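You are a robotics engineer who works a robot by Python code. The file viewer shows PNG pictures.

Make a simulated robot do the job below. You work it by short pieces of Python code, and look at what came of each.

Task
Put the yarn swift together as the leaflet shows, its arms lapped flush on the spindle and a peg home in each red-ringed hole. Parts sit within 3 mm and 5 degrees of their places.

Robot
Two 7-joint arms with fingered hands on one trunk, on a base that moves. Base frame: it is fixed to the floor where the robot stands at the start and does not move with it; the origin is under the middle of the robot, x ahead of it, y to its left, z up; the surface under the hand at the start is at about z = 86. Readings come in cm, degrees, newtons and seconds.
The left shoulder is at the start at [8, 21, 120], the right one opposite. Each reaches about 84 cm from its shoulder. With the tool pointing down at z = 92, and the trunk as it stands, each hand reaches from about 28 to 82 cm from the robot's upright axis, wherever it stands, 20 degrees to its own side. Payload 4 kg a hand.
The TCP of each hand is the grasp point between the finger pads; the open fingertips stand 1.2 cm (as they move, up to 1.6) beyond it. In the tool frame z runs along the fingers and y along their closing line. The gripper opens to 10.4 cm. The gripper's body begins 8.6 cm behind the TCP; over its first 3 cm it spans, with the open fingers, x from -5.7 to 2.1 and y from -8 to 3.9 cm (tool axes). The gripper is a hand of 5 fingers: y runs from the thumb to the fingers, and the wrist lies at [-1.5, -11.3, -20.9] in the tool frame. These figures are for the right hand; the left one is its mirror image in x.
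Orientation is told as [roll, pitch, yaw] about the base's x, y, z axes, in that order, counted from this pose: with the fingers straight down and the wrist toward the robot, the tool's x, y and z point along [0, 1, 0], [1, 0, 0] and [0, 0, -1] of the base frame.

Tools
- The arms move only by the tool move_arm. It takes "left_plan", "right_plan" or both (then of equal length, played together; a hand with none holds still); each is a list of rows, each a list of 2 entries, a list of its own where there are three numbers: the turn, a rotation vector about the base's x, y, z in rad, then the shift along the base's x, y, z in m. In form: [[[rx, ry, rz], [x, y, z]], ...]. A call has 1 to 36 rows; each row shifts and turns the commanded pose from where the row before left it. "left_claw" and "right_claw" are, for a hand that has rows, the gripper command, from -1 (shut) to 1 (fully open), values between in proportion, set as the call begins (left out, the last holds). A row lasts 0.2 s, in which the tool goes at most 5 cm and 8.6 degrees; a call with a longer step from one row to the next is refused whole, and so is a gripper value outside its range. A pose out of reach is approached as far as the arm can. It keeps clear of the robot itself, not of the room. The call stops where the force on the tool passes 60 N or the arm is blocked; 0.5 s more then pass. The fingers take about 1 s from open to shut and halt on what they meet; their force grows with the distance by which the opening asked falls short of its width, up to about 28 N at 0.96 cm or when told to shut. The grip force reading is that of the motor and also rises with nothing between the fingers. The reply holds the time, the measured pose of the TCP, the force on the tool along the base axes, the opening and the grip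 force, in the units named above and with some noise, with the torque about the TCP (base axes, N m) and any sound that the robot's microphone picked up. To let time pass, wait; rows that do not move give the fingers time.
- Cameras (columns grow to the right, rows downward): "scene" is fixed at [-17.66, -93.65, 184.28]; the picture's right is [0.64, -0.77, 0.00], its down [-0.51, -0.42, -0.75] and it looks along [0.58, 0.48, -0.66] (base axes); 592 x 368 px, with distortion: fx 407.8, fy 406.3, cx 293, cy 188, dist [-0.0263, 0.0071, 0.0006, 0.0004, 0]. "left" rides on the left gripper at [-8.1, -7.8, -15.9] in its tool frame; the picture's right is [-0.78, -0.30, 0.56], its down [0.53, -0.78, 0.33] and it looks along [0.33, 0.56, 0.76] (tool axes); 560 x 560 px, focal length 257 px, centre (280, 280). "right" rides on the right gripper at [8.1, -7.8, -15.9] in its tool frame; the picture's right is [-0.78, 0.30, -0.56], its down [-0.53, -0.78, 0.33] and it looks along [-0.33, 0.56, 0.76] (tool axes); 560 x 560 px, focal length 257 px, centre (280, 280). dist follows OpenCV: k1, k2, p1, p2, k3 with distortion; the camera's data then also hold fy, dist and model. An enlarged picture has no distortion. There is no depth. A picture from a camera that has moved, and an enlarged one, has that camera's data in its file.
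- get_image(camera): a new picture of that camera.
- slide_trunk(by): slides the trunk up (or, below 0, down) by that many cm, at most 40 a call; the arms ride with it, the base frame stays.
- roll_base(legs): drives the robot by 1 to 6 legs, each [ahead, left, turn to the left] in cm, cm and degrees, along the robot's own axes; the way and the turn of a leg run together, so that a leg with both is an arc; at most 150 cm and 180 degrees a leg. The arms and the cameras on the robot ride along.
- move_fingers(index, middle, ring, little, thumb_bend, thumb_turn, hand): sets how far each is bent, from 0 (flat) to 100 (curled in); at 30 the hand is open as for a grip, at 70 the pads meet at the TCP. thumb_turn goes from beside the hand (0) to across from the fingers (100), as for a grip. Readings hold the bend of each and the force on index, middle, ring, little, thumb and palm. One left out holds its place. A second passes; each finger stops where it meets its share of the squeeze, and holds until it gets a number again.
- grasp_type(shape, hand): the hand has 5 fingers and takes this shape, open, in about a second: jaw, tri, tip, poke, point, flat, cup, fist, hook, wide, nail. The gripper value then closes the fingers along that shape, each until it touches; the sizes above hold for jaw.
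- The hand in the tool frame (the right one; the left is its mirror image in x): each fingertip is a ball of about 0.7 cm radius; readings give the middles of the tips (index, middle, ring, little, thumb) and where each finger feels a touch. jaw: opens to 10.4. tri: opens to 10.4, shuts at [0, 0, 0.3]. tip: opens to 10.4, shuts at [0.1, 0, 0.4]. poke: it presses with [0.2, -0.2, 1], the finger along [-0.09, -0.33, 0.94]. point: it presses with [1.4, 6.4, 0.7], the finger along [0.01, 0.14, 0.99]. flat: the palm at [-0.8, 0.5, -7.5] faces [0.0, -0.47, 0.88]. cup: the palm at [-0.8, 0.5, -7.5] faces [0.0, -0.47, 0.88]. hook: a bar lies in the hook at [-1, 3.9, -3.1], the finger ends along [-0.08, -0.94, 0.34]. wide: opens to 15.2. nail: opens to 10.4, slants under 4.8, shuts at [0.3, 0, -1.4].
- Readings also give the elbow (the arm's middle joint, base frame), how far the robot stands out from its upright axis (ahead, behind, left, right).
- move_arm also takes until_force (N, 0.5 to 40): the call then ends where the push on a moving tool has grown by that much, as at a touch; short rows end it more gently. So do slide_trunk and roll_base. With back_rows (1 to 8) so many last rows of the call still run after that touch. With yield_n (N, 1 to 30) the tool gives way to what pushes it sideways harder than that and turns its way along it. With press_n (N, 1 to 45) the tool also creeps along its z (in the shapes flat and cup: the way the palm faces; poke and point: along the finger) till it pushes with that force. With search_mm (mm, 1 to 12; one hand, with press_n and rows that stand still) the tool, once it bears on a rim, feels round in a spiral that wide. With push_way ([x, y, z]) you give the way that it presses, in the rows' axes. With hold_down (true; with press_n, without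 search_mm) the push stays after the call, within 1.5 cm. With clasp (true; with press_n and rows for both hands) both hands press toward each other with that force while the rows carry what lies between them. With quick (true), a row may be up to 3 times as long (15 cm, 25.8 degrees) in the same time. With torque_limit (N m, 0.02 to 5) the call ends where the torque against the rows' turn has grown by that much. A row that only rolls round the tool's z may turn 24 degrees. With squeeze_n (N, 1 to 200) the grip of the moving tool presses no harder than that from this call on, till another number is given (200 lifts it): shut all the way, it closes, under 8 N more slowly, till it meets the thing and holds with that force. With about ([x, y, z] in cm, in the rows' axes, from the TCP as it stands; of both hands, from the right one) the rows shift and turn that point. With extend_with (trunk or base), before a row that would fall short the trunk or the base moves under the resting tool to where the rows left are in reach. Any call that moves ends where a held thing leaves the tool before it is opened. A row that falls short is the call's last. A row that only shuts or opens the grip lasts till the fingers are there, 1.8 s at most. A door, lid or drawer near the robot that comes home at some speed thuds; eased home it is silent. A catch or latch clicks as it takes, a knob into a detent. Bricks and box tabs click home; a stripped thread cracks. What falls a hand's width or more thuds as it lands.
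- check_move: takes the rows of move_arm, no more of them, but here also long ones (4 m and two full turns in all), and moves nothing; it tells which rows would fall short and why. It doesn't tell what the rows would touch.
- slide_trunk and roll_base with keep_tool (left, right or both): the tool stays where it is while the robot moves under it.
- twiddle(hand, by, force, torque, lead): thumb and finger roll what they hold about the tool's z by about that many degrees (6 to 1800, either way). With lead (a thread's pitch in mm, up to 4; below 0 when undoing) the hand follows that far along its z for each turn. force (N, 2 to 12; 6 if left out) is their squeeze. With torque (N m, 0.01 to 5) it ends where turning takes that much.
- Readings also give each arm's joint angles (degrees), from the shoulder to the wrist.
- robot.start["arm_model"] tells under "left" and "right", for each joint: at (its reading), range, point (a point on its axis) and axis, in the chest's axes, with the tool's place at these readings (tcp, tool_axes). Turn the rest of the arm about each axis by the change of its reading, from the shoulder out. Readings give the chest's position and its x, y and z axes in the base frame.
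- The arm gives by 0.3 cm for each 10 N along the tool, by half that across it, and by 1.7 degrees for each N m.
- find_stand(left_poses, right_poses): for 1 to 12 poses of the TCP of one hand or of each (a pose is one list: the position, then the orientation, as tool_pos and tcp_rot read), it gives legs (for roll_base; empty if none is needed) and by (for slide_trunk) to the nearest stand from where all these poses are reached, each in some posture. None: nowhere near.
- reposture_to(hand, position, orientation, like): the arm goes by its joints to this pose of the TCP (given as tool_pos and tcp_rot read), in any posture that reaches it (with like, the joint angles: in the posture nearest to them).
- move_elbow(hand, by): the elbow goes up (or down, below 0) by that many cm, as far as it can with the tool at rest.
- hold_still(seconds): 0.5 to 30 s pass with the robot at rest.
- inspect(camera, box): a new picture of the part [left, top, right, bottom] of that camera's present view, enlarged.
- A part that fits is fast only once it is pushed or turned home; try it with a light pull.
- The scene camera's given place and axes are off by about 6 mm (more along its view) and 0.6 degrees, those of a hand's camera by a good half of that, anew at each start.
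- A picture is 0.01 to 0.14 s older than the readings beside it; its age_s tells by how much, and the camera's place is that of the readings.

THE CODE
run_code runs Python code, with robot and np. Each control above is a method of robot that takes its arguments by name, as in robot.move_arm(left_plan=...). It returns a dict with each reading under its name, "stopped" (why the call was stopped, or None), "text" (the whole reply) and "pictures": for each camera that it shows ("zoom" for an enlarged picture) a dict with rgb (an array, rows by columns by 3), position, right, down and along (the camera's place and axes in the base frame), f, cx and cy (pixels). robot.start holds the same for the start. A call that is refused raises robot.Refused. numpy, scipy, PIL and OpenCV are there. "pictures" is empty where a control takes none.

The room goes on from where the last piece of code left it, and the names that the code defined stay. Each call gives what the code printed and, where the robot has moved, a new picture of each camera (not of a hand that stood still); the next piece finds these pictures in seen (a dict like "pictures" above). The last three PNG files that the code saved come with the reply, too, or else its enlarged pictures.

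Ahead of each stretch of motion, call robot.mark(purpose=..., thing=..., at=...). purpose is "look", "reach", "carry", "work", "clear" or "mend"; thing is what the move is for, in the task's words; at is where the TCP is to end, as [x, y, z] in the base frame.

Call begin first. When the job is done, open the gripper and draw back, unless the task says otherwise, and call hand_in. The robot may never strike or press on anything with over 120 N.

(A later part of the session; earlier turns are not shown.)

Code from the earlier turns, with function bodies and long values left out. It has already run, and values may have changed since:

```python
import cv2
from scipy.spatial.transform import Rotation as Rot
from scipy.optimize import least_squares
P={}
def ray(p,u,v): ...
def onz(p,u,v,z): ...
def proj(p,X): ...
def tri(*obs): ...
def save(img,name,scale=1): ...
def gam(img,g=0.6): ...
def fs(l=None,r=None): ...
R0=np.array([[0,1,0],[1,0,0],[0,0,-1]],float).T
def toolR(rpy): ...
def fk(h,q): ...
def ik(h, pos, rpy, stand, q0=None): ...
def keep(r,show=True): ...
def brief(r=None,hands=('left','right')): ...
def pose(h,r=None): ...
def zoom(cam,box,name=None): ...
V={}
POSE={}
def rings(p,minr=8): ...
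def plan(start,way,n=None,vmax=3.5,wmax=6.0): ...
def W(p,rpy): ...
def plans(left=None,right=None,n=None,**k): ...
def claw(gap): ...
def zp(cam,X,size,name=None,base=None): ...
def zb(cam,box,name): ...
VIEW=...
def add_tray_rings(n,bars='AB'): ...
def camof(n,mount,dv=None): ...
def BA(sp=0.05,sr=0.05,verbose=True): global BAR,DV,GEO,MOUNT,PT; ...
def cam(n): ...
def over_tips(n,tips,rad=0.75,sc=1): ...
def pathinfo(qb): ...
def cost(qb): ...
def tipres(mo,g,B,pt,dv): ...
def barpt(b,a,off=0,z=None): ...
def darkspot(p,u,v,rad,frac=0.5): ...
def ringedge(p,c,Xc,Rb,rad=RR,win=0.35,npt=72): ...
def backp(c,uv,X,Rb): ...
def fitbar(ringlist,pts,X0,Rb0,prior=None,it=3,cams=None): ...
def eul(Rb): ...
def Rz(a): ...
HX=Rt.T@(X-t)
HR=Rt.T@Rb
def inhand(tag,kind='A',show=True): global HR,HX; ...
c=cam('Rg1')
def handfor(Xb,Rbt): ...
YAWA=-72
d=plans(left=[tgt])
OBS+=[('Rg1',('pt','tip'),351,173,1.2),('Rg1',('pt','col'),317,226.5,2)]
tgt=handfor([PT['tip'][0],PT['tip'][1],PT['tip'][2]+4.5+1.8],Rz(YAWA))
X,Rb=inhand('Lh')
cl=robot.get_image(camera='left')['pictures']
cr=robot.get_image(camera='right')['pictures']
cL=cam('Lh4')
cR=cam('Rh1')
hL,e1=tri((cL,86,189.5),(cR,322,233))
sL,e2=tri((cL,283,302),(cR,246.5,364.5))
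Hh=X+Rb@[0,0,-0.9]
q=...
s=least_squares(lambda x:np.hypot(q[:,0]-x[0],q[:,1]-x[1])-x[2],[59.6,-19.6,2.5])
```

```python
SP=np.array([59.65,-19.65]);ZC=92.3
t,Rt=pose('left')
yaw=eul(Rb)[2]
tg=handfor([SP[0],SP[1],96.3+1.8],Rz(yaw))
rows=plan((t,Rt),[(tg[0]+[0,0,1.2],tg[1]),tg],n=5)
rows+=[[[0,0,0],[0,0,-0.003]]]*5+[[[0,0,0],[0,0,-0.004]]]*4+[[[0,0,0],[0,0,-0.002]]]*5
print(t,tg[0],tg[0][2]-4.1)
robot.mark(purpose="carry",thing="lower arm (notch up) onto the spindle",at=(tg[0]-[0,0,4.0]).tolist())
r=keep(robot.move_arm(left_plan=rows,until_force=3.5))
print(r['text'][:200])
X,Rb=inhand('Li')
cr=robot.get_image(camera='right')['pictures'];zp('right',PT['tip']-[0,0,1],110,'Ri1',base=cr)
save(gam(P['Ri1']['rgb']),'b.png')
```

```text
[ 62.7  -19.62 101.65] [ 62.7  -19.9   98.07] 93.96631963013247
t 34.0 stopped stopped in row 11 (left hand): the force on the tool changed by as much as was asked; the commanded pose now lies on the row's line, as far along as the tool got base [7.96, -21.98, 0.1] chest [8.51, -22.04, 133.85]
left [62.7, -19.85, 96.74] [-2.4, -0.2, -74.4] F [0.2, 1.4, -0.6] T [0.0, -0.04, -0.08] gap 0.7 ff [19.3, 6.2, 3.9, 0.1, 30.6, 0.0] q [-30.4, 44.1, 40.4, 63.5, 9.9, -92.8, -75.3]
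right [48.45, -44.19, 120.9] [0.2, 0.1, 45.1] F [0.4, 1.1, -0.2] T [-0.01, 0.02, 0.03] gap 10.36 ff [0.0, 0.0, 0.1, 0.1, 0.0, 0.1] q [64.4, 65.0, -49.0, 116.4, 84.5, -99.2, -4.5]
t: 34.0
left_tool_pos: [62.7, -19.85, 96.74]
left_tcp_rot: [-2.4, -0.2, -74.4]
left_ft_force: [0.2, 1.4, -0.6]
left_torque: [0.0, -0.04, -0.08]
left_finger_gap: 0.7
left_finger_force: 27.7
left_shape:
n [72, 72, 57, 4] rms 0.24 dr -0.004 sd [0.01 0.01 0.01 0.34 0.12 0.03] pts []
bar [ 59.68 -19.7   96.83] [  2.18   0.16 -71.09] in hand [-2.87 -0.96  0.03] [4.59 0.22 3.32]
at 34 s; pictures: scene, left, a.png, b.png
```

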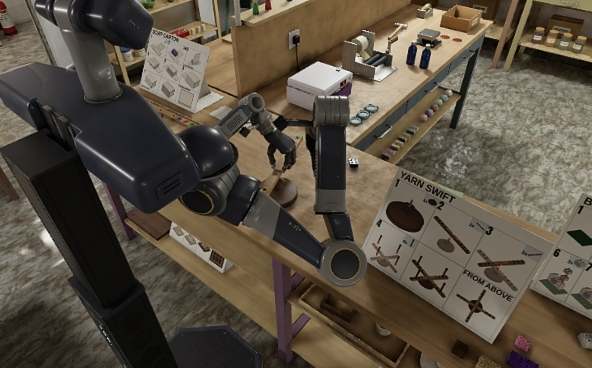

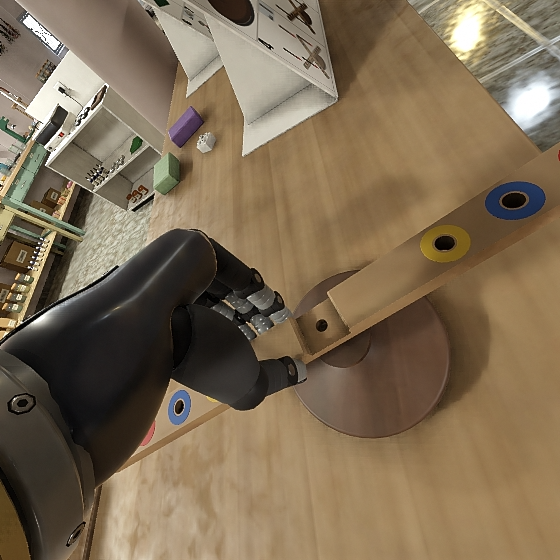

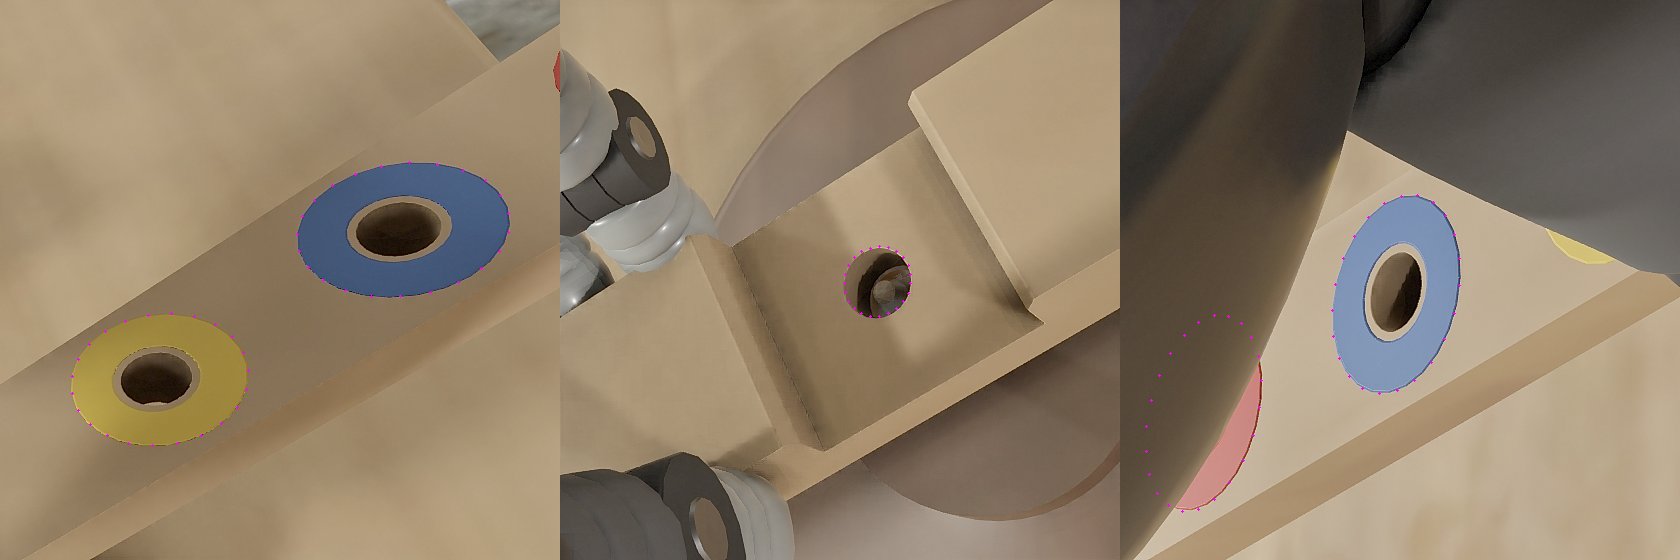

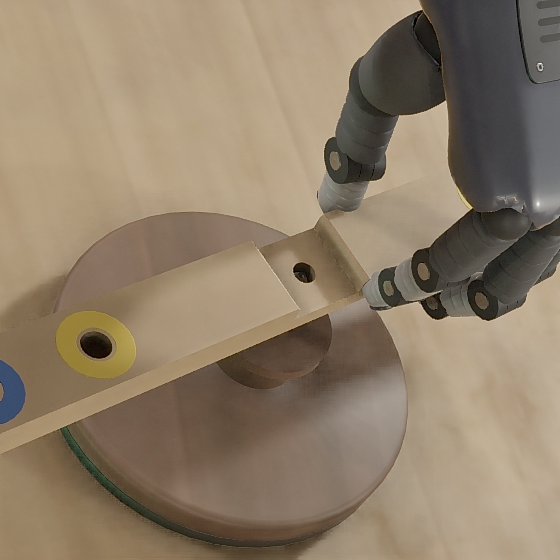

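```python
t,Rt=pose('left')
dR=Rot.from_rotvec(Rb@np.radians([-1.0,0,0])).as_rotvec()
rows=[[(dR/4).tolist(),[0,0,-0.005]]]*4+[[[0,0,0],[0,0,-0.003]]]*2+[[[0,0,0],[0,0,-0.0015]]]*1
r=keep(robot.move_arm(left_plan=rows,until_force=7))
X,Rb=inhand('Lj')
cr=robot.get_image(camera='right')['pictures'];zp('right',PT['tip']-[0,0,1],110,'Rj1',base=cr)
save(gam(P['Rj1']['rgb']),'b.png')
```

```text
t 35.8 stopped None base [7.96, -21.98, 0.1] chest [8.54, -22.04, 133.86]
left [62.67, -20.09, 94.01] [-3.5, -0.7, -74.4] F [1.7, 1.8, -0.4] T [0.07, -0.03, -0.09] gap 0.69 ff [19.4, 6.4, 4.1, 0.0, 31.3, 0.1] q [-29.1, 43.2, 40.7, 58.8, 11.0, -89.4, -77.3]
right [48.48, -44.19, 120.89] [0.2, 0.1, 45.1] F [-0.2, -1.2, -0.3] T [-0.02, -0.01, 0.03] gap 10.36 ff [0.0, 0.0, 0.0, 0.0, 0.1, 0.0] q [64.4, 65.0, -49.0, 116.5, 84.5, -99.2, -4.5]
n [72, 63, 42, 2] rms 0.24 dr -0.004 sd [0.01 0.01 0.01 0.41 0.14 0.04] pts []
bar [ 59.56 -19.71  94.03] [ -0.    -0.29 -72.67] in hand [-2.89 -1.2   0.14] [3.51 0.3  1.75]
at 36 s; pictures: scene, left, a.png, b.png
```

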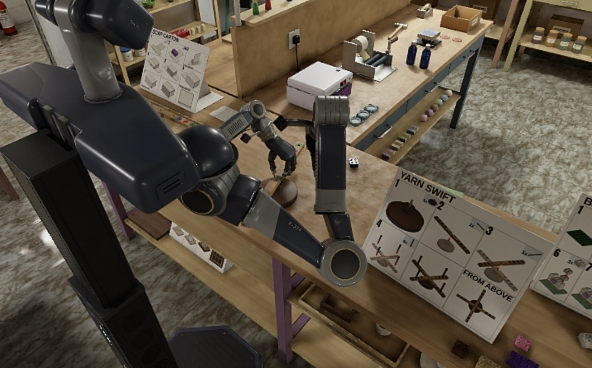

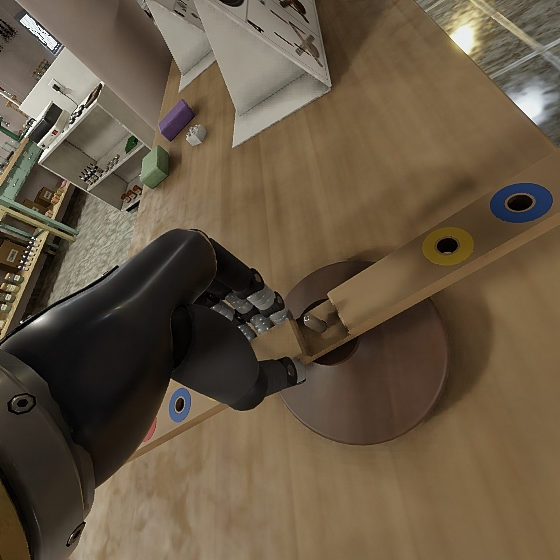

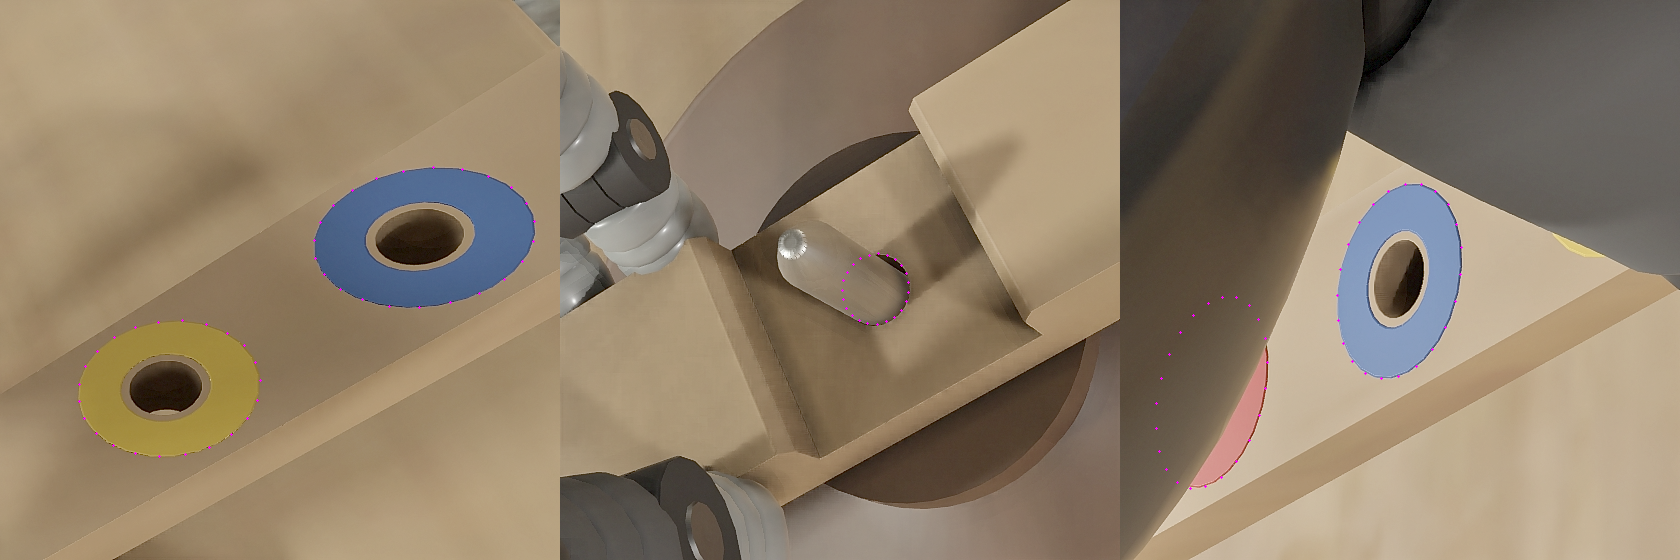

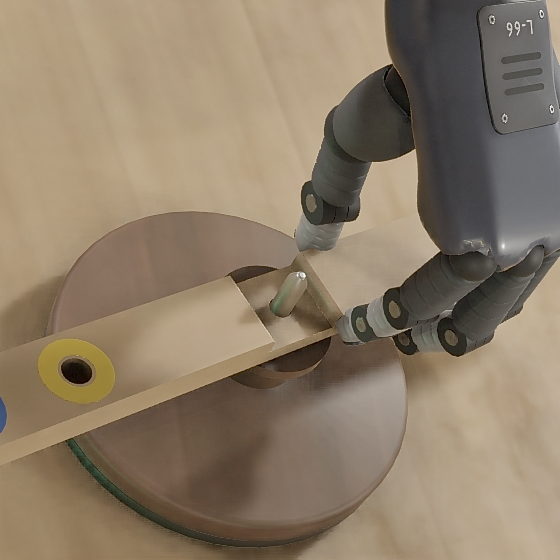

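```python
for uv in [(373,203),(262,0),(45,212),(130,300)]:
    print(uv,[onz(V['b']['left'],*uv,z) for z in (86.3,105)])
t,Rt=pose('left')
robot.mark(purpose="clear",thing="lower arm (notch up) on the spindle",at=(t+[0,0,7]).tolist())
r=keep(robot.move_arm(left_plan=[[[0,0,0],[0,0,0]]],left_claw=claw(6.4)))
print(r['left_fingertips'])
r=keep(robot.move_arm(**plans(left=[(t+[0,0,7],Rt)],vmax=2.5)))
zb('left',[400,150,560,310],'Lk1');zb('left',[280,290,380,390],'Lk2');zb('left',[140,350,260,470],'Lk3')
save(np.hstack([gam(P[n]['rgb']) for n in ('Lk1','Lk2','Lk3')]),'a.png')
```

```text
(373, 203) [array([77.3 , 47.25, 86.3 ]), array([ 62.42,  48.78, 105.  ])]
(262, 0) [array([183.96,  39.41,  86.3 ]), array([109.68,  45.3 , 105.  ])]
(45, 212) [array([245.89, 241.22,  86.3 ]), array([137.12, 134.73, 105.  ])]
(130, 300) [array([ 95.3 , 112.25,  86.3 ]), array([ 70.4 ,  77.58, 105.  ])]
t 37.4 stopped None base [7.96, -21.98, 0.1] chest [8.49, -22.07, 133.86]
left [62.62, -20.12, 93.98] [-3.7, -0.6, -74.4] F [0.0, 0.3, 0.3] T [0.0, 0.02, -0.01] gap 6.38 ff [0.0, 0.0, 0.0, 0.0, 0.0, 0.1] q [-29.1, 43.2, 40.7, 58.8, 11.0, -89.3, -77.2]
right [48.45, -44.2, 120.9] [0.2, 0.1, 45.1] F [0.5, 0.0, -0.2] T [0.01, -0.03, 0.03] gap 10.36 ff [0.0, 0.0, 0.1, 0.0, 0.0, 0.0] q [64.4, 65.0, -49.0, 116.4, 84.5, -99.2, -4.5]
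[[-0.65, 3.8, 0.4], [1.05, 3.89, 0.37], [2.79, 3.9, 0.05], [4.22, 4.04, -1.2], [-0.03, -4.06, 0.27]]
t 38.9 stopped None base [7.96, -21.98, 0.1] chest [8.49, -22.07, 133.85]
left [62.66, -20.12, 101.05] [-3.7, -0.6, -74.4] F [-0.5, 0.7, 0.6] T [-0.01, 0.0, 0.02] gap 6.44 ff [0.0, 0.1, 0.1, 0.0, 0.1, 0.1] q [-29.4, 47.3, 38.5, 66.5, 10.1, -99.2, -71.8]
right [48.45, -44.2, 120.89] [0.2, 0.1, 45.1] F [0.1, -0.5, 0.1] T [0.0, 0.0, 0.01] gap 10.36 ff [0.0, 0.0, 0.0, 0.1, 0.0, 0.0] q [64.4, 65.0, -49.0, 116.4, 84.5, -99.2, -4.5]
at 39 s; pictures: scene, left, a.png
```

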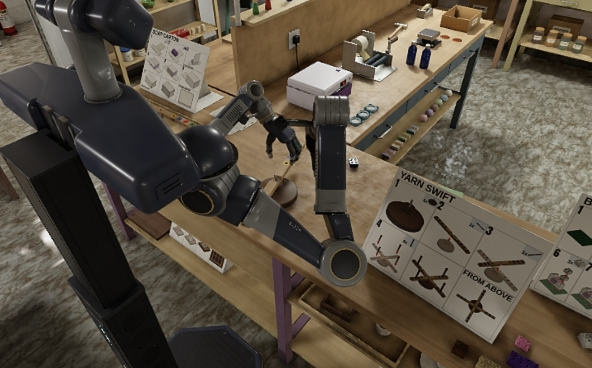

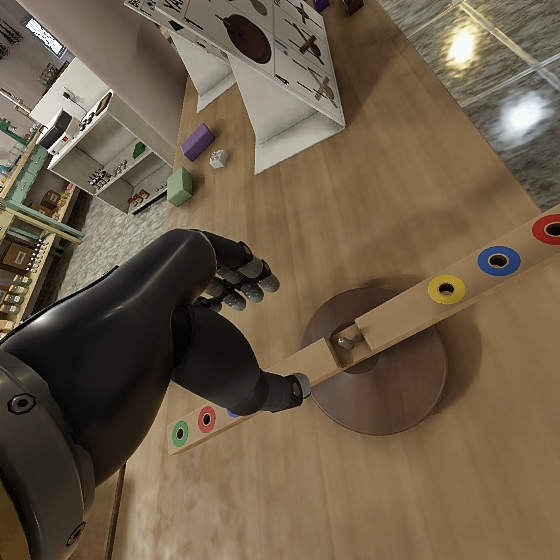

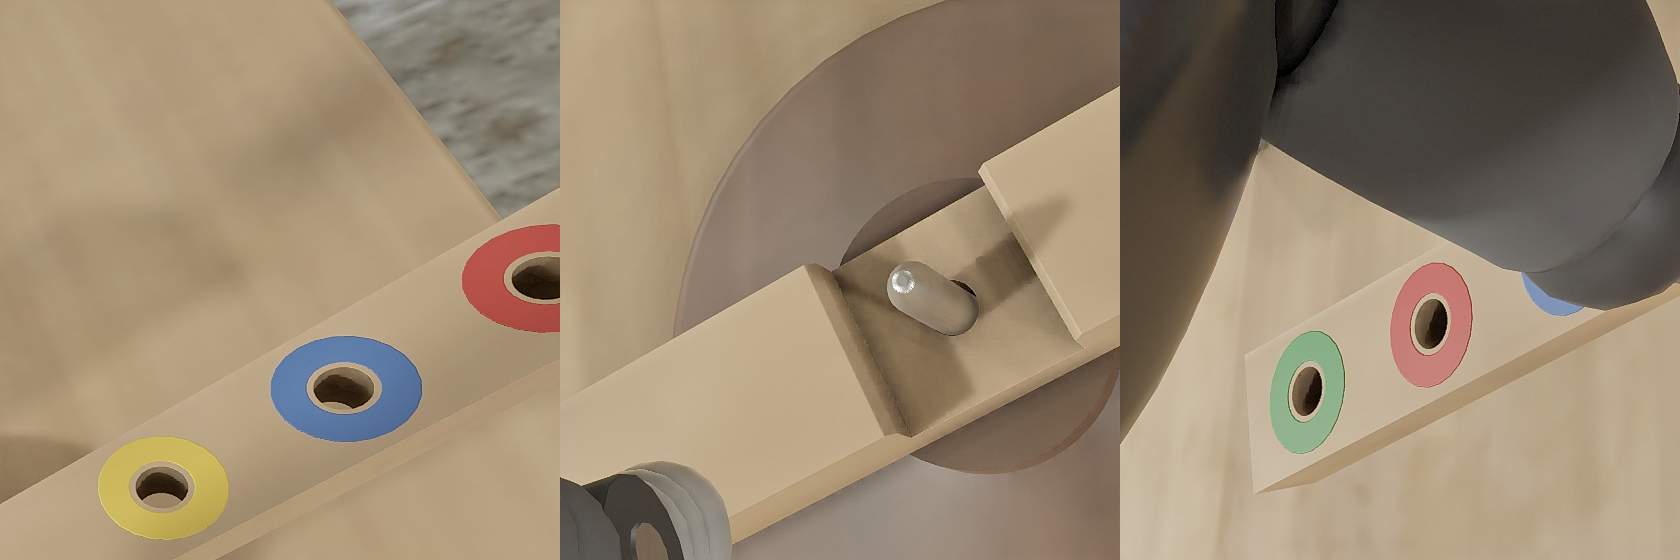

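```python
XA,RA=fitbar([('Lk1',-9,[162,487]),('Lk1',-13,[345,388]),('Lk1',-17),('Lk3',17,[311,324]),('Lk3',21,[187,391])],[],[59.6,-19.65,94],Rz(-73));print(XA,eul(RA))
VIEW['Lk2']='Lk';VIEW['Lh4']='Lh'
OBS+=[('Lk2',('pt','tip'),343,280.5,1.5),('Lh4',('pt','col'),283,302,2)]
BA(verbose=False);print(PT['tip'],PT['col'],MOUNT)
GB=barpt('B',3.5,0,BAR['B'][3]-0.5);rB=[0,0,3.3];print(GB)
robot.mark(purpose="reach",thing="upper arm (notch down) in the tray",at=GB.tolist())
d=plans(left=[W([GB[0]-1,GB[1]-44,102],rB)],vmax=3.8,wmax=7)
c=robot.check_move(**d);print(c['text'])
if c['text'].startswith('every'):
    r=keep(robot.move_arm(**d));print(r['left_elbow'])
    r=keep(robot.roll_base(legs=[[0,44,0]]))
```

```text
n [72, 72, 39, 59, 0] rms 0.26 dr -0.01 sd [0.01 0.01 0.01 0.4  0.14 0.02] pts []
[ 59.82 -19.69  94.11] [  0.11  -0.28 -72.84]
[ 59.67 -19.61  95.73] [ 59.65 -19.62  92.36] {'left': array([ 0.24, -0.01,  0.35,  0.03,  0.4 ,  0.2 ]), 'right': array([-0.01, -0.01, -0.6 ,  0.02, -0.22,  0.11])}
[66.68 61.63 88.13]
every row is in reach
left fingertips at the last pose, as now bent (base frame): [[69.7, 17.5, 101.6], [69.6, 19.2, 101.6], [69.4, 20.9, 102.0], [69.7, 22.3, 103.3], [61.7, 17.6, 101.7]]
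t 42.3 stopped None base [7.96, -21.98, 0.1] chest [8.46, -21.94, 133.89]
left [65.69, 18.01, 101.97] [0.1, 0.1, 3.5] F [0.8, -0.5, -0.8] T [0.02, 0.0, 0.0] gap 6.44 ff [0.0, 0.0, 0.0, 0.1, 0.0, 0.1] q [-3.6, 47.1, 52.5, 77.9, -10.9, -80.9, -45.2]
right [48.37, -44.09, 120.88] [0.2, 0.1, 45.1] F [-0.5, -0.2, 0.0] T [0.0, -0.02, 0.04] gap 10.36 ff [0.0, 0.0, 0.1, 0.0, 0.0, 0.0] q [64.4, 64.8, -49.1, 116.5, 84.4, -99.1, -4.6]
[37.3, -3.77, 112.51]
t 45.5 stopped None base [7.74, 21.72, 0.1] chest [8.39, 22.01, 134.01]
left [65.57, 61.88, 101.87] [0.3, 0.1, 3.6] F [0.3, 0.9, -0.7] T [-0.04, 0.01, -0.02] gap 6.44 ff [0.1, 0.0, 0.1, 0.0, 0.0, 0.1] q [-3.7, 47.0, 52.3, 77.9, -11.0, -80.8, -45.2]
right [48.49, -0.13, 120.83] [0.1, 0.1, 45.1] F [-0.1, -0.2, -0.9] T [0.0, -0.05, 0.01] gap 10.36 ff [0.1, 0.0, 0.0, 0.0, 0.0, 0.0] q [64.4, 64.8, -49.1, 116.5, 84.4, -99.1, -4.6]
at 45 s; pictures: scene, right, left
```

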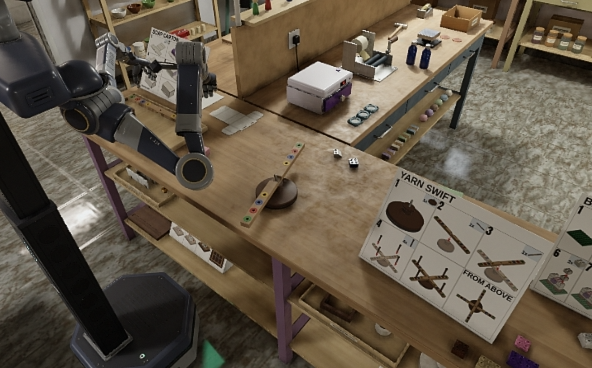

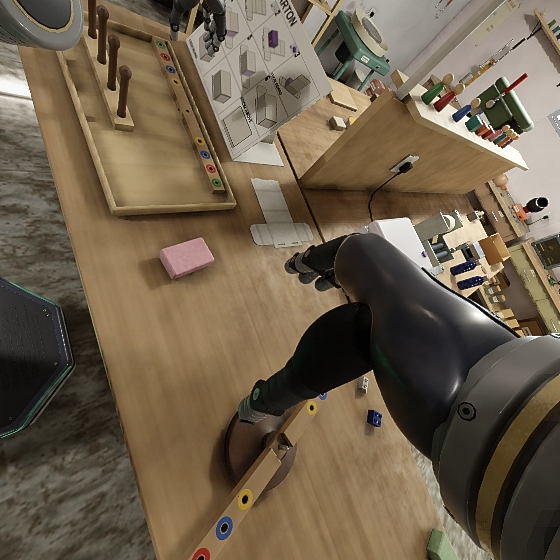

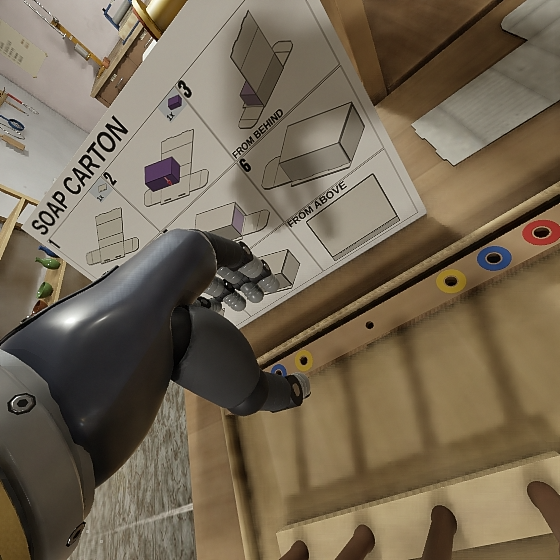

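```python
V['l']=dict(seen)
zb('left',[420,175,560,315],'Ll1');zb('left',[320,270,420,370],'Ll2');zb('right',[170,130,264,224],'Rl1');zb('right',[130,10,224,104],'Rl2')
def drawline(im,c,a,b,col):
    A,B=proj(c,a),proj(c,b);cv2.line(im,tuple((A*8).astype(int)),tuple((B*8).astype(int)),col,1,cv2.LINE_AA,3)
ims=[]
for n in ('Ll1','Ll2','Rl1','Rl2'):
    im=gam(P[n]['rgb']).copy();c=cam(n)
    for off,z,col in [(1.5,88.62,(255,0,0)),(3.5,88.62,(0,255,255))]:
        drawline(im,c,barpt('B',-23,off,z),barpt('B',20,off,z),col)
    ims.append(im)
save(np.hstack(ims[:2]),'a.png');save(np.hstack(ims[2:]),'b.png')
```

```text
at 45 s; pictures: a.png, b.png
```

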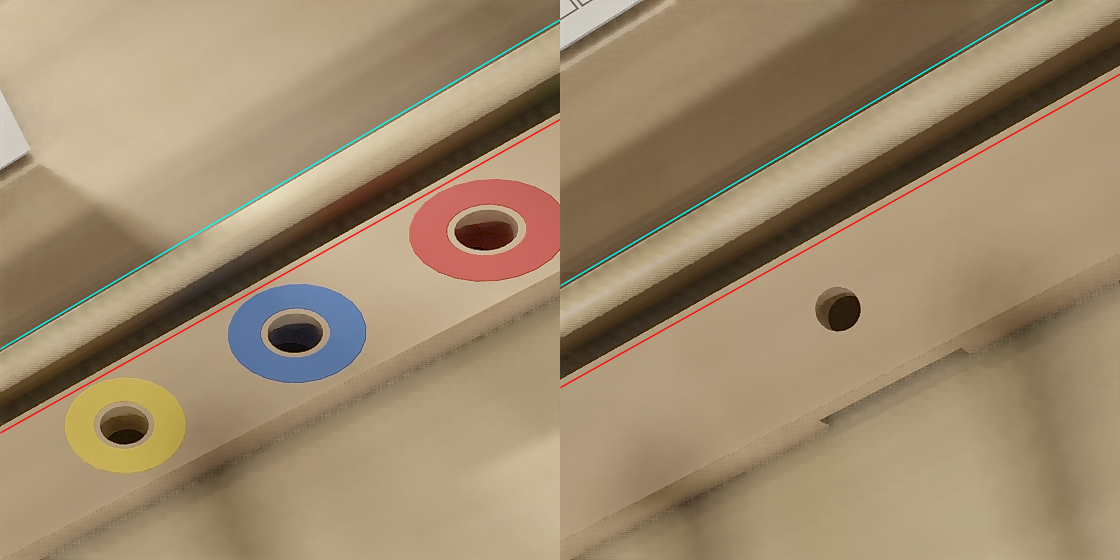

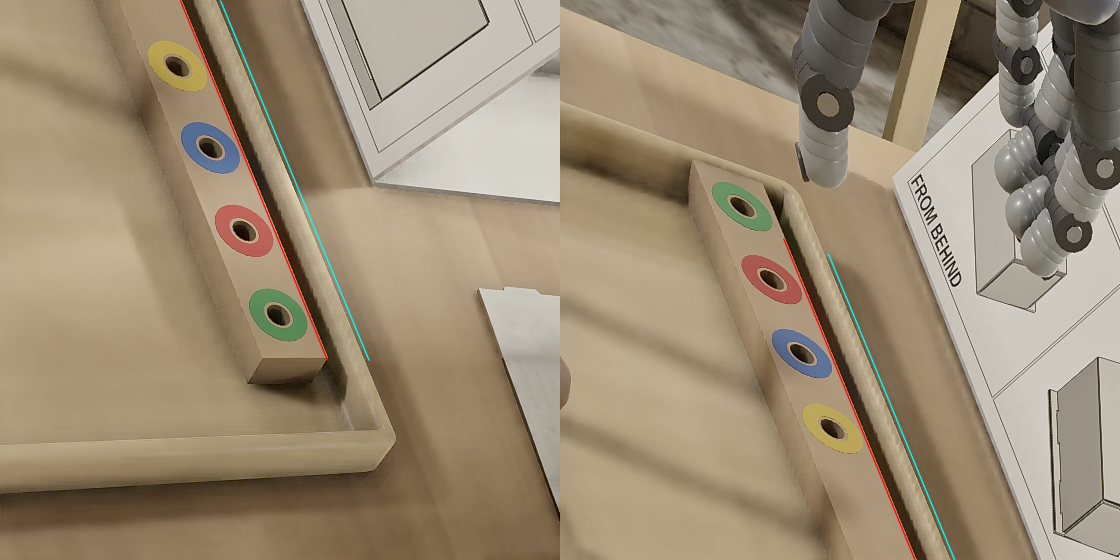

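```python
def tobar(X,b='B'):
    B=BAR[b];q=Rz(-B[2])@(np.array(X)-[B[0],B[1],0]);return q
# silhouette of the wall's far top side, as lines in the section (off, z)
def sect(n,uv):
    c=cam(n);o,d=ray(c,*uv);o=tobar(o);d=Rz(-BAR['B'][2])@d
    return [round(float(o[0]+d[0]*(z-o[2])/d[2]),2) for z in (86.8,87.6,88.0,88.4,88.8)],'angle',round(float(np.degrees(np.arctan2(d[0],-d[2]))),1)
print('Ll2 far sil',sect('Ll2',(280,127)),'dark top',sect('Ll2',(280,184)),'bar edge',sect('Ll2',(280,215)))
ims=[]
for n,box in [('Ra1',(330,100,560,330)),('R0',(80,150,330,400)),('La1',(260,20,460,220)),('Rl1',(240,300,430,490))]:
    im=gam(P[n]['rgb'])[box[1]:box[3],box[0]:box[2]];ims.append(cv2.resize(im,(690,690),interpolation=cv2.INTER_CUBIC))
save(np.hstack(ims[:2]),'a.png');save(np.hstack(ims[2:]),'b.png')
```

```text
Ll2 far sil ([4.14, 3.81, 3.64, 3.47, 3.31], 'angle', 22.7) dark top ([3.03, 2.72, 2.57, 2.42, 2.26], 'angle', 20.9) bar edge ([2.43, 2.14, 2.0, 1.85, 1.71], 'angle', 19.9)
at 45 s; pictures: a.png, b.png
```

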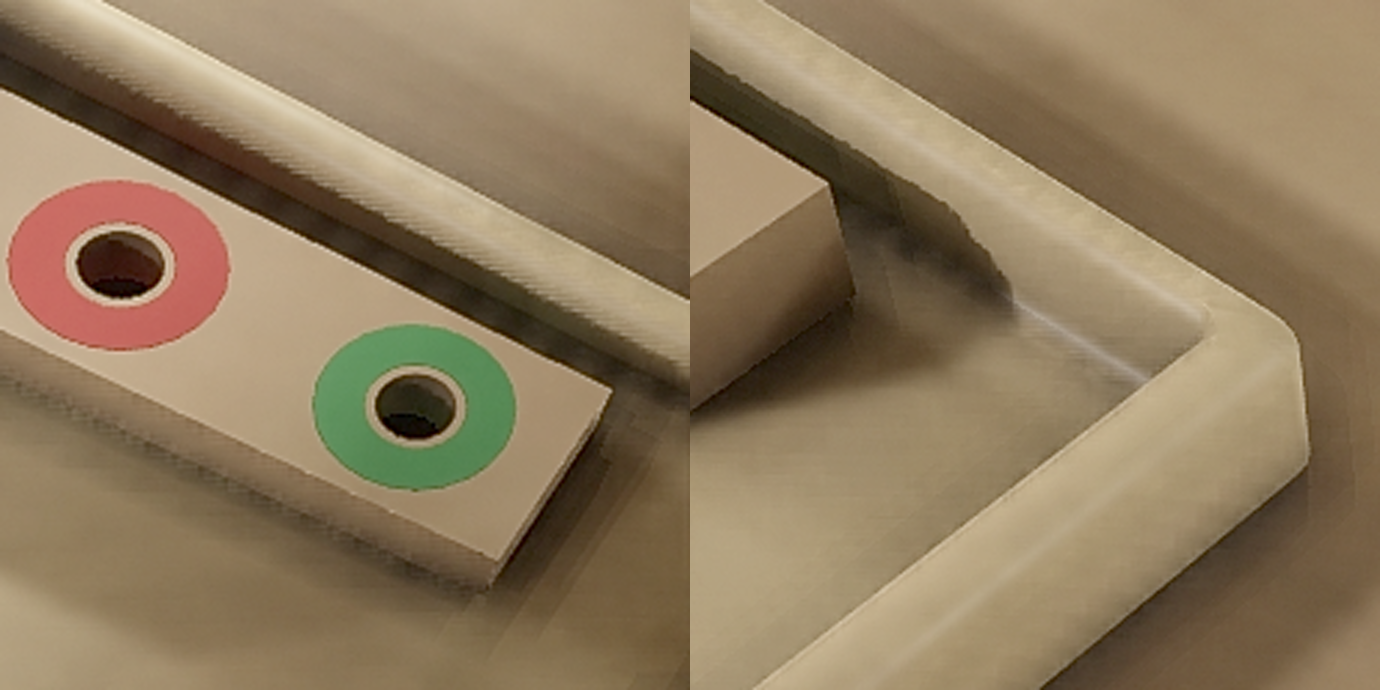

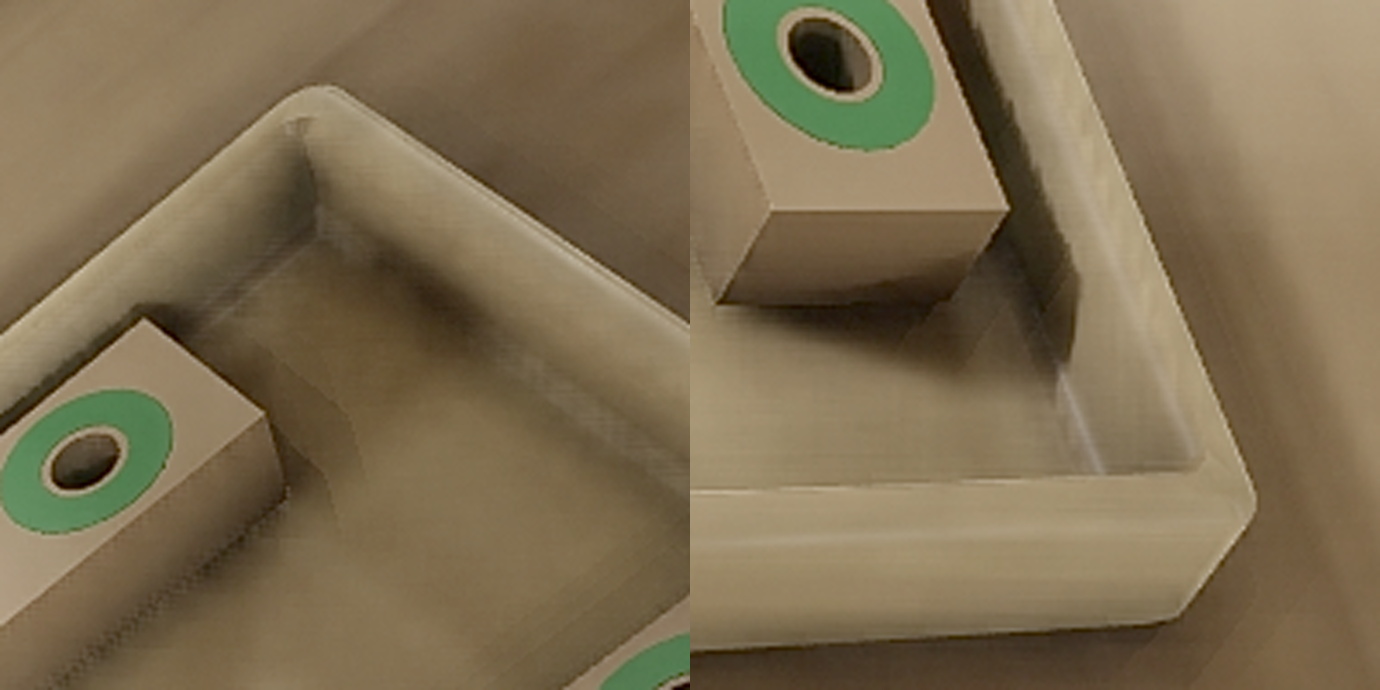

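```python
def cv_(box,x,y,off=0): s=(box[2]-box[0])/690;return (box[0]+(x-off)*s,box[1]+y*s)
bR0=(80,150,330,400);bLa=(260,20,460,220);bRl=(240,300,430,490)
def T3(*o):
    X,e=tri(*[(cam(n),*uv) for n,uv in o]);return tobar(X),e
print('inner top corner',T3(('R0',cv_(bR0,1212,330,690)),('La1',cv_(bLa,298,124)),('Rl1',cv_(bRl,1205,460,690))))
print('outer top corner',T3(('R0',cv_(bR0,1295,335,690)),('La1',cv_(bLa,318,86)),('Rl1',cv_(bRl,1255,500,690))))
print('outer bottom',T3(('R0',cv_(bR0,1308,462,690)),('Rl1',cv_(bRl,1178,618,690))))
print('bar far corner',T3(('R0',cv_(bR0,829,183,690)),('La1',cv_(bLa,143,319)),('Rl1',cv_(bRl,1007,210,690))))
print('bar near corner',T3(('La1',cv_(bLa,265,413)),('Rl1',cv_(bRl,773,209,690))))
print('bar near bottom',T3(('La1',cv_(bLa,287,494)),('Rl1',cv_(bRl,717,302,690))))
print('inner floor corner',[tobar(onz(cam('La1'),*cv_(bLa,320,225),z)) for z in (86.8,87)])
print('Rl1 floor line',sect('Rl1',cv_(bRl,1085,430,690)),'sil',sect('Rl1',cv_(bRl,1150,245,690)))
print('R0 floor line',sect('R0',cv_(bR0,1080,345,690)),'sil',sect('R0',cv_(bR0,1100,205,690)))
print('Ra1 sil',sect('Ra1',cv_((330,100,560,330),400,135)))
print('La1 sil',sect('La1',cv_(bLa,150,207)))
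XB,RB=fitbar([('Ll1',-9,[124,425]),('Ll1',-13,[296,333]),('Ll1',-17,[487,230])],[('Ll2',[0,0,0],[278,309],1)],barpt('B',0),Rz(3.3),prior=lambda X,R:[(X[2]-88.62)/0.02,*(R[2,:2]/0.001)]);print(XB,eul(RB),BAR['B'])
XB2,RB2=fitbar([('Rl1',-9,[177,66]),('Rl1',-13,[210,148]),('Rl1',-17,[244,230]),('Rl1',-21,[279,315]),('Rl2',9,[272,428]),('Rl2',13,[241,353]),('Rl2',17,[211,279]),('Rl2',21,[182,207])],[],barpt('B',0),Rz(3.3),prior=lambda X,R:[(X[2]-88.62)/0.02,*(R[2,:2]/0.001)]);print(XB2,eul(RB2))
print(r['left_tool_pos'],cam('Ll1')['position'],P['Ll1']['position']-pose('left')[1]@np.array([-8.1,-7.85,-15.85]))
```

```text
inner top corner (array([  2.57, -26.29,  88.69]), array([0.04, 0.11, 0.15]))
outer top corner (array([  3.04, -26.86,  88.68]), array([0.06, 0.2 , 0.14]))
outer bottom (array([  2.93, -27.05,  86.71]), array([0.06, 0.06]))
bar far corner (array([  1.44, -22.95,  88.72]), array([0.05, 0.07, 0.04]))
bar near corner (array([ -1.55, -22.98,  88.73]), array([0.07, 0.07]))
bar near bottom (array([ -1.53, -22.96,  86.98]), array([0.05, 0.05]))
inner floor corner [array([  2.33, -26.17,  86.8 ]), array([  2.14, -26.08,  87.  ])]
Rl1 floor line ([2.71, 2.13, 1.85, 1.56, 1.27], 'angle', 35.8) sil ([4.64, 4.03, 3.72, 3.42, 3.12], 'angle', 37.2)
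R0 floor line ([2.58, 2.06, 1.8, 1.54, 1.28], 'angle', 33.0) sil ([4.56, 4.0, 3.72, 3.44, 3.16], 'angle', 34.8)
Ra1 sil ([4.18, 3.85, 3.68, 3.52, 3.35], 'angle', 22.5)
La1 sil ([4.96, 4.16, 3.76, 3.36, 2.96], 'angle', 45.1)
n [72, 72, 53] rms 0.21 dr -0.008 sd [0.01 0.01 0.02 0.06 0.06 0.05] pts [array([-1.32,  0.06])]
[67.05 58.12 88.6 ] [ 0.03 -0.    3.4 ] [66.88 58.14  3.4  88.63]
n [72, 23, 72, 69, 70, 22, 72, 44] rms 0.49 dr -0.018 sd [0.01 0.03 0.02 0.02 0.05 0.02] pts []
[66.96 58.32 88.6 ] [0.03 0.01 3.43]
[65.57, 61.88, 101.87] [ 58.54  53.14 117.3 ] [ 65.69  61.86 101.88]
at 45 s; pictures: none, as the robot has not moved
```

```python
MM={};MR={}
for h in ('left','right'):
    seenv={}
    for n,(hh,t,R) in POSE.items():
        if hh==h:
            p=P[n];seenv[tuple(p['position'])]=(R.T@(p['position']-t),R.T@np.stack([p['right'],p['down'],p['along']],1))
    a=np.array([v[0] for v in seenv.values()]);MM[h]=a.mean(0);MR[h]=Rot.from_matrix(np.array([v[1] for v in seenv.values()])).mean().as_matrix();print(h,len(a),MM[h],a.std(0))
def cpose(n):
    p=P[n];h=POSE[n][0];Rc=Rot.from_matrix(np.stack([p['right'],p['down'],p['along']],1)).as_matrix();R=Rc@MR[h].T
    return p['position']-R@MM[h],R
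t,Rt=cpose('Ll1');print(t,eul(Rt@R0.T))
tp=XB+RB@[-1.85,3.5,0];tp[2]=89.5
robot.mark(purpose="reach",thing="upper arm (notch down) in the tray",at=tp.tolist())
rows=plan((t,Rt),[W(tp+[0,0,4],[0,0,3.4]),W(tp+[0,0,0.6],[0,0,3.4])],vmax=2.6)
r=keep(robot.move_arm(left_plan=rows))
zb('left',[235,245,335,345],'Lm1');zb('left',[400,170,560,330],'Lm2');zb('right',[140,40,234,134],'Rm1')
save(np.hstack([gam(P[n]['rgb']) for n in ('Lm1','Rm1')]),'a.png')
X,Rb=fitbar([('Lm2',-9),('Lm2',-13)],[],XB,RB,prior=lambda X,R:[(X[2]-88.62)/0.05,*(R[2,:2]/0.001)]);print(X,eul(Rb))
t,Rt=cpose('Lm1');print([Rb.T@(t+Rt@np.array(f)-X) for f in r['left_fingertips']])
```

```text
left 13 [ -8.14  -7.85 -15.8 ] [0.05 0.11 0.1 ]
right 10 [  8.18  -7.82 -15.85] [0.05 0.07 0.08]
[ 65.72  61.86 101.93] [0.26 0.09 3.45]
t 47.3 stopped None base [7.74, 21.72, 0.1] chest [8.4, 21.95, 134.01]
left [64.98, 61.38, 90.13] [0.0, -0.1, 3.5] F [0.1, -1.2, -0.2] T [-0.03, -0.03, -0.02] gap 6.44 ff [0.0, 0.0, 0.0, 0.1, 0.0, 0.0] q [-4.4, 37.4, 56.8, 67.1, -3.3, -63.6, -49.3]
right [48.46, -0.33, 120.98] [0.2, 0.1, 45.1] F [-0.1, -0.2, -0.3] T [0.03, 0.02, -0.02] gap 10.36 ff [0.0, 0.1, 0.0, 0.0, 0.1, 0.0] q [64.5, 64.7, -49.2, 116.5, 84.3, -99.1, -4.7]
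n [72, 43] rms 0.25 dr -0.006 sd [0.03 0.01 0.04 0.06 0.06 0.13] pts []
[66.96 58.22 88.53] [ 0.01 -0.    3.54]
[array([1.93, 2.73, 1.12]), array([2.02, 4.43, 1.15]), array([2.03, 6.17, 1.47]), array([2.36, 7.6 , 2.71]), array([-5.82,  3.33,  1.23])]
at 47 s; pictures: scene, left, a.png
```

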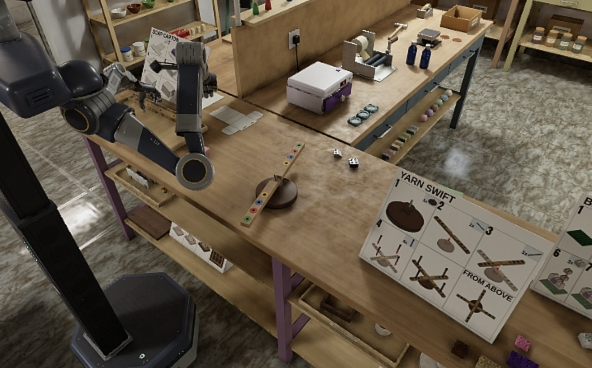

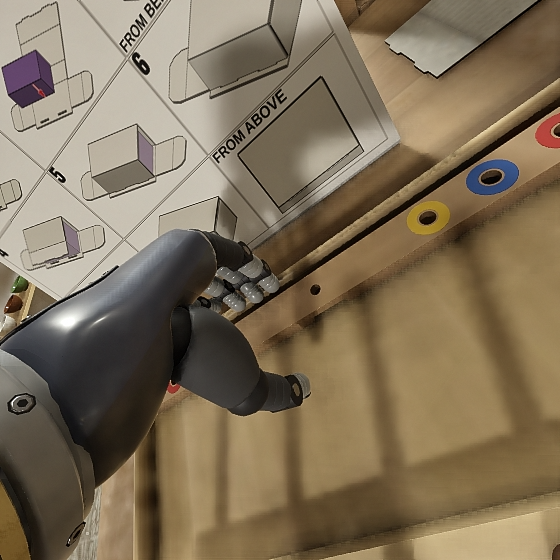

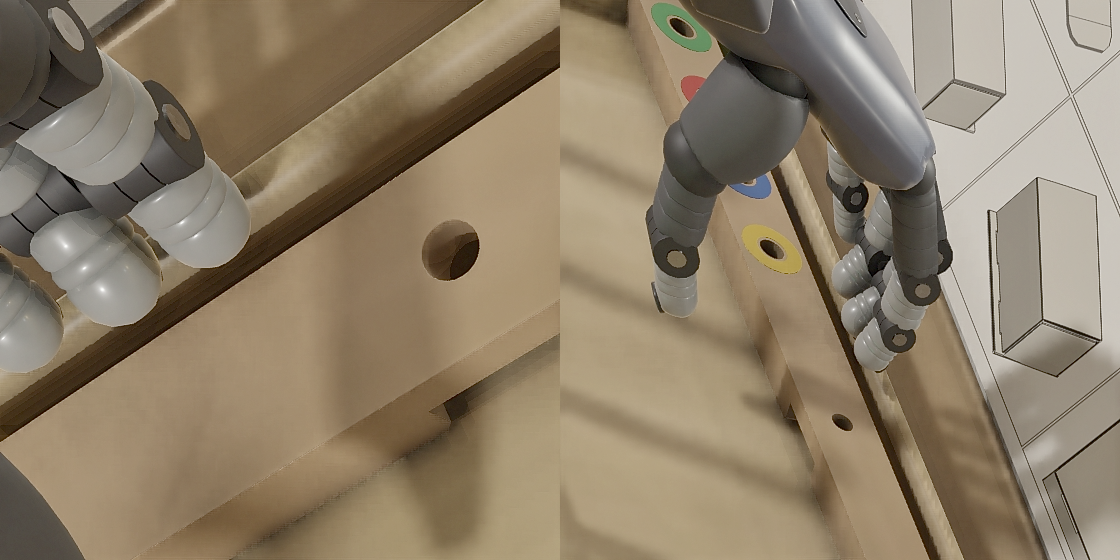

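```python
robot.mark(purpose="work",thing="upper arm (notch down): slide it off the tray wall",at=[62.0,61.2,89.5])
r=keep(robot.move_arm(left_plan=[[[0,0,0],[0,0,-0.002]]]*4,until_force=2.5));print(r.get('left_touch'))
u=-Rz(3.5)[:,0]
w=np.array([.15,.25,.35,.45,.45,.45,.45,.3,.15])
r=keep(robot.move_arm(left_plan=[[[0,0,0],(u*x/100).tolist()] for x in w],press_n=3));print(r.get('left_touch'),r['left_fingertips'])
zb('left',[235,245,335,345],'Ln1');zb('left',[400,150,560,310],'Ln2');zb('right',[130,40,224,134],'Rn1')
save(np.hstack([gam(P[n]['rgb']) for n in ('Ln1','Rn1')]),'a.png')
print([(x,onz(cam('Ln2'),x[1],x[2],88.6)) for x in rings(P['Ln2'])])
```

```text
t 48.4 stopped None base [7.74, 21.72, 0.1] chest [8.4, 21.95, 134.01]
left [64.8, 61.37, 89.33] [0.0, -0.1, 3.5] F [-1.1, 0.6, -1.5] T [0.01, -0.03, 0.01] gap 6.44 ff [0.1, 0.1, 0.0, 0.0, 0.0, 0.1] q [-4.0, 37.1, 56.7, 65.7, -2.9, -62.1, -49.6]
right [48.46, -0.33, 120.98] [0.2, 0.1, 45.1] F [0.4, 0.3, 0.4] T [0.01, 0.0, 0.0] gap 10.36 ff [0.1, 0.0, 0.0, 0.0, 0.0, 0.1] q [64.5, 64.7, -49.2, 116.5, 84.3, -99.1, -4.7]
None
t 50.7 stopped None base [7.74, 21.72, 0.1] chest [8.39, 21.95, 134.0]
left [61.93, 61.32, 88.94] [0.0, -0.1, 3.5] F [-0.4, -0.1, 0.0] T [0.02, -0.04, -0.01] gap 6.33 ff [1.0, 0.0, 0.0, 0.0, 0.1, 0.1] q [-6.8, 31.8, 58.2, 72.3, 1.1, -64.5, -50.2]
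right [48.47, -0.33, 120.98] [0.2, 0.1, 45.1] F [-0.1, 0.2, -0.7] T [-0.01, 0.03, -0.02] gap 10.36 ff [0.0, 0.0, 0.1, 0.0, 0.0, 0.1] q [64.4, 64.7, -49.2, 116.4, 84.3, -99.1, -4.7]
[[-0.69, 3.24, 0.54], None, None, None, None] [[-0.65, 3.8, 0.4], [1.11, 3.76, 0.34], [2.79, 3.9, 0.05], [4.22, 4.23, -1.19], [-0.06, -3.95, 0.29]]
[]
at 51 s; pictures: scene, left, a.png
```

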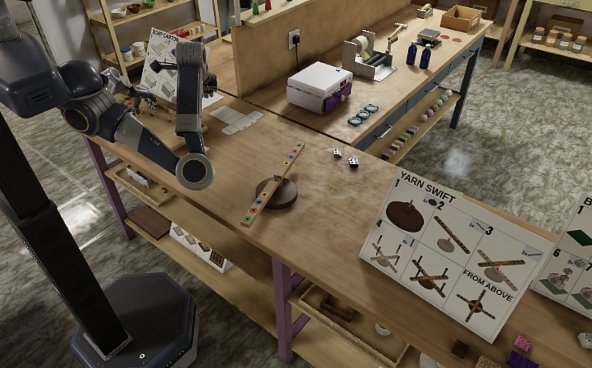

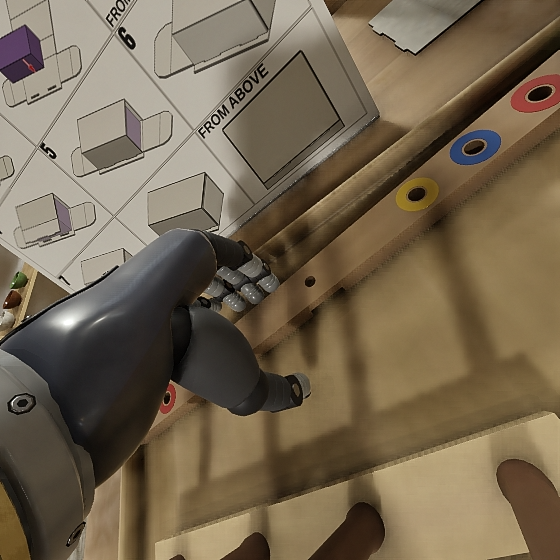

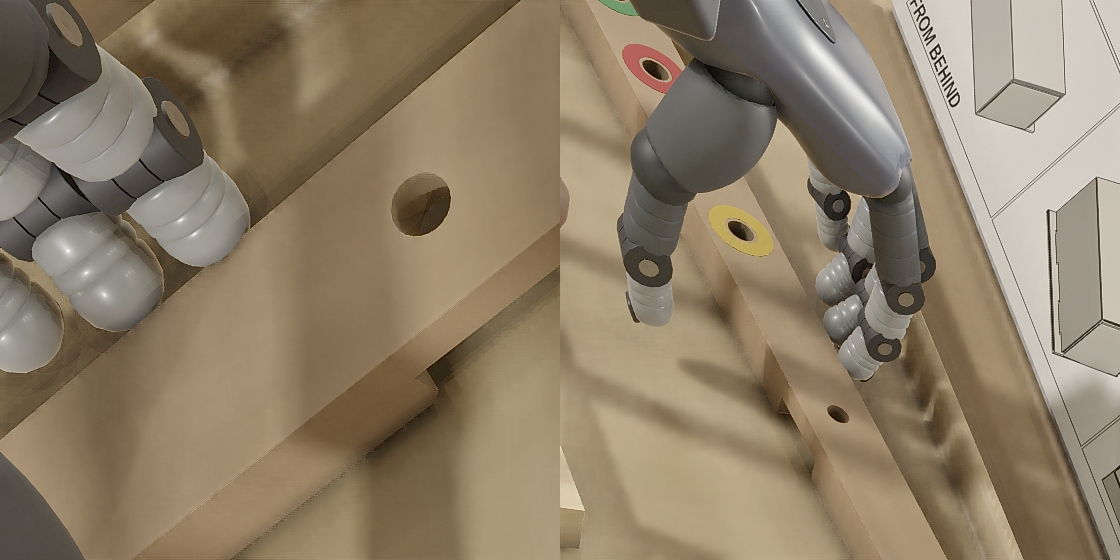

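```python
def topx(p,box,uv): # whole-picture pixel -> enlarged pixel
    s=560/(box[2]-box[0]);return [(uv[0]+.5-box[0])*s-.5,(uv[1]+.5-box[1])*s-.5]
b=[400,150,560,310]
zb('left',[390,70,560,240],'Ln3');b=[390,70,560,240]
lev=lambda z:(lambda X,R:[(X[2]-z)/0.05,*(R[2,:2]/0.001)])
XB,RB=fitbar([('Ln3',-9,topx(0,b,(417,195))),('Ln3',-13,topx(0,b,(475,147))),('Ln3',-17,topx(0,b,(539,93)))],[('Ln1',[0,0,0],[420.5,204],1)],[64.3,58,88.6],Rz(9),prior=lev(88.6));print(XB,eul(RB))
t,Rt=cpose('Ln1');print(t,[RB.T@(t+Rt@np.array(f)-XB) for f in r['left_fingertips']])
print('ends',tobar(XB+RB@[1.5,-23,0]),tobar(XB+RB@[-1.5,23,0]),XB+RB@[-1.5,23,0])
```

```text
n [68, 72, 43] rms 0.26 dr -0.008 sd [0.02 0.01 0.02 0.05 0.06 0.06] pts [array([-0.87,  0.55])]
[64.16 57.7  88.56] [-0.01  0.   10.35]
[61.92 61.2  88.91] [array([ 2.12,  2.75, -0.05]), array([2.3 , 4.5 , 0.01]), array([2.64, 6.15, 0.3 ]), array([3.14, 7.53, 1.54]), array([-5.5 ,  4.27,  0.06])]
ends [  1.53 -22.93  88.56] [-7.02 22.37 88.55] [58.55 80.05 88.55]
at 51 s; pictures: 141_zoom.png
```

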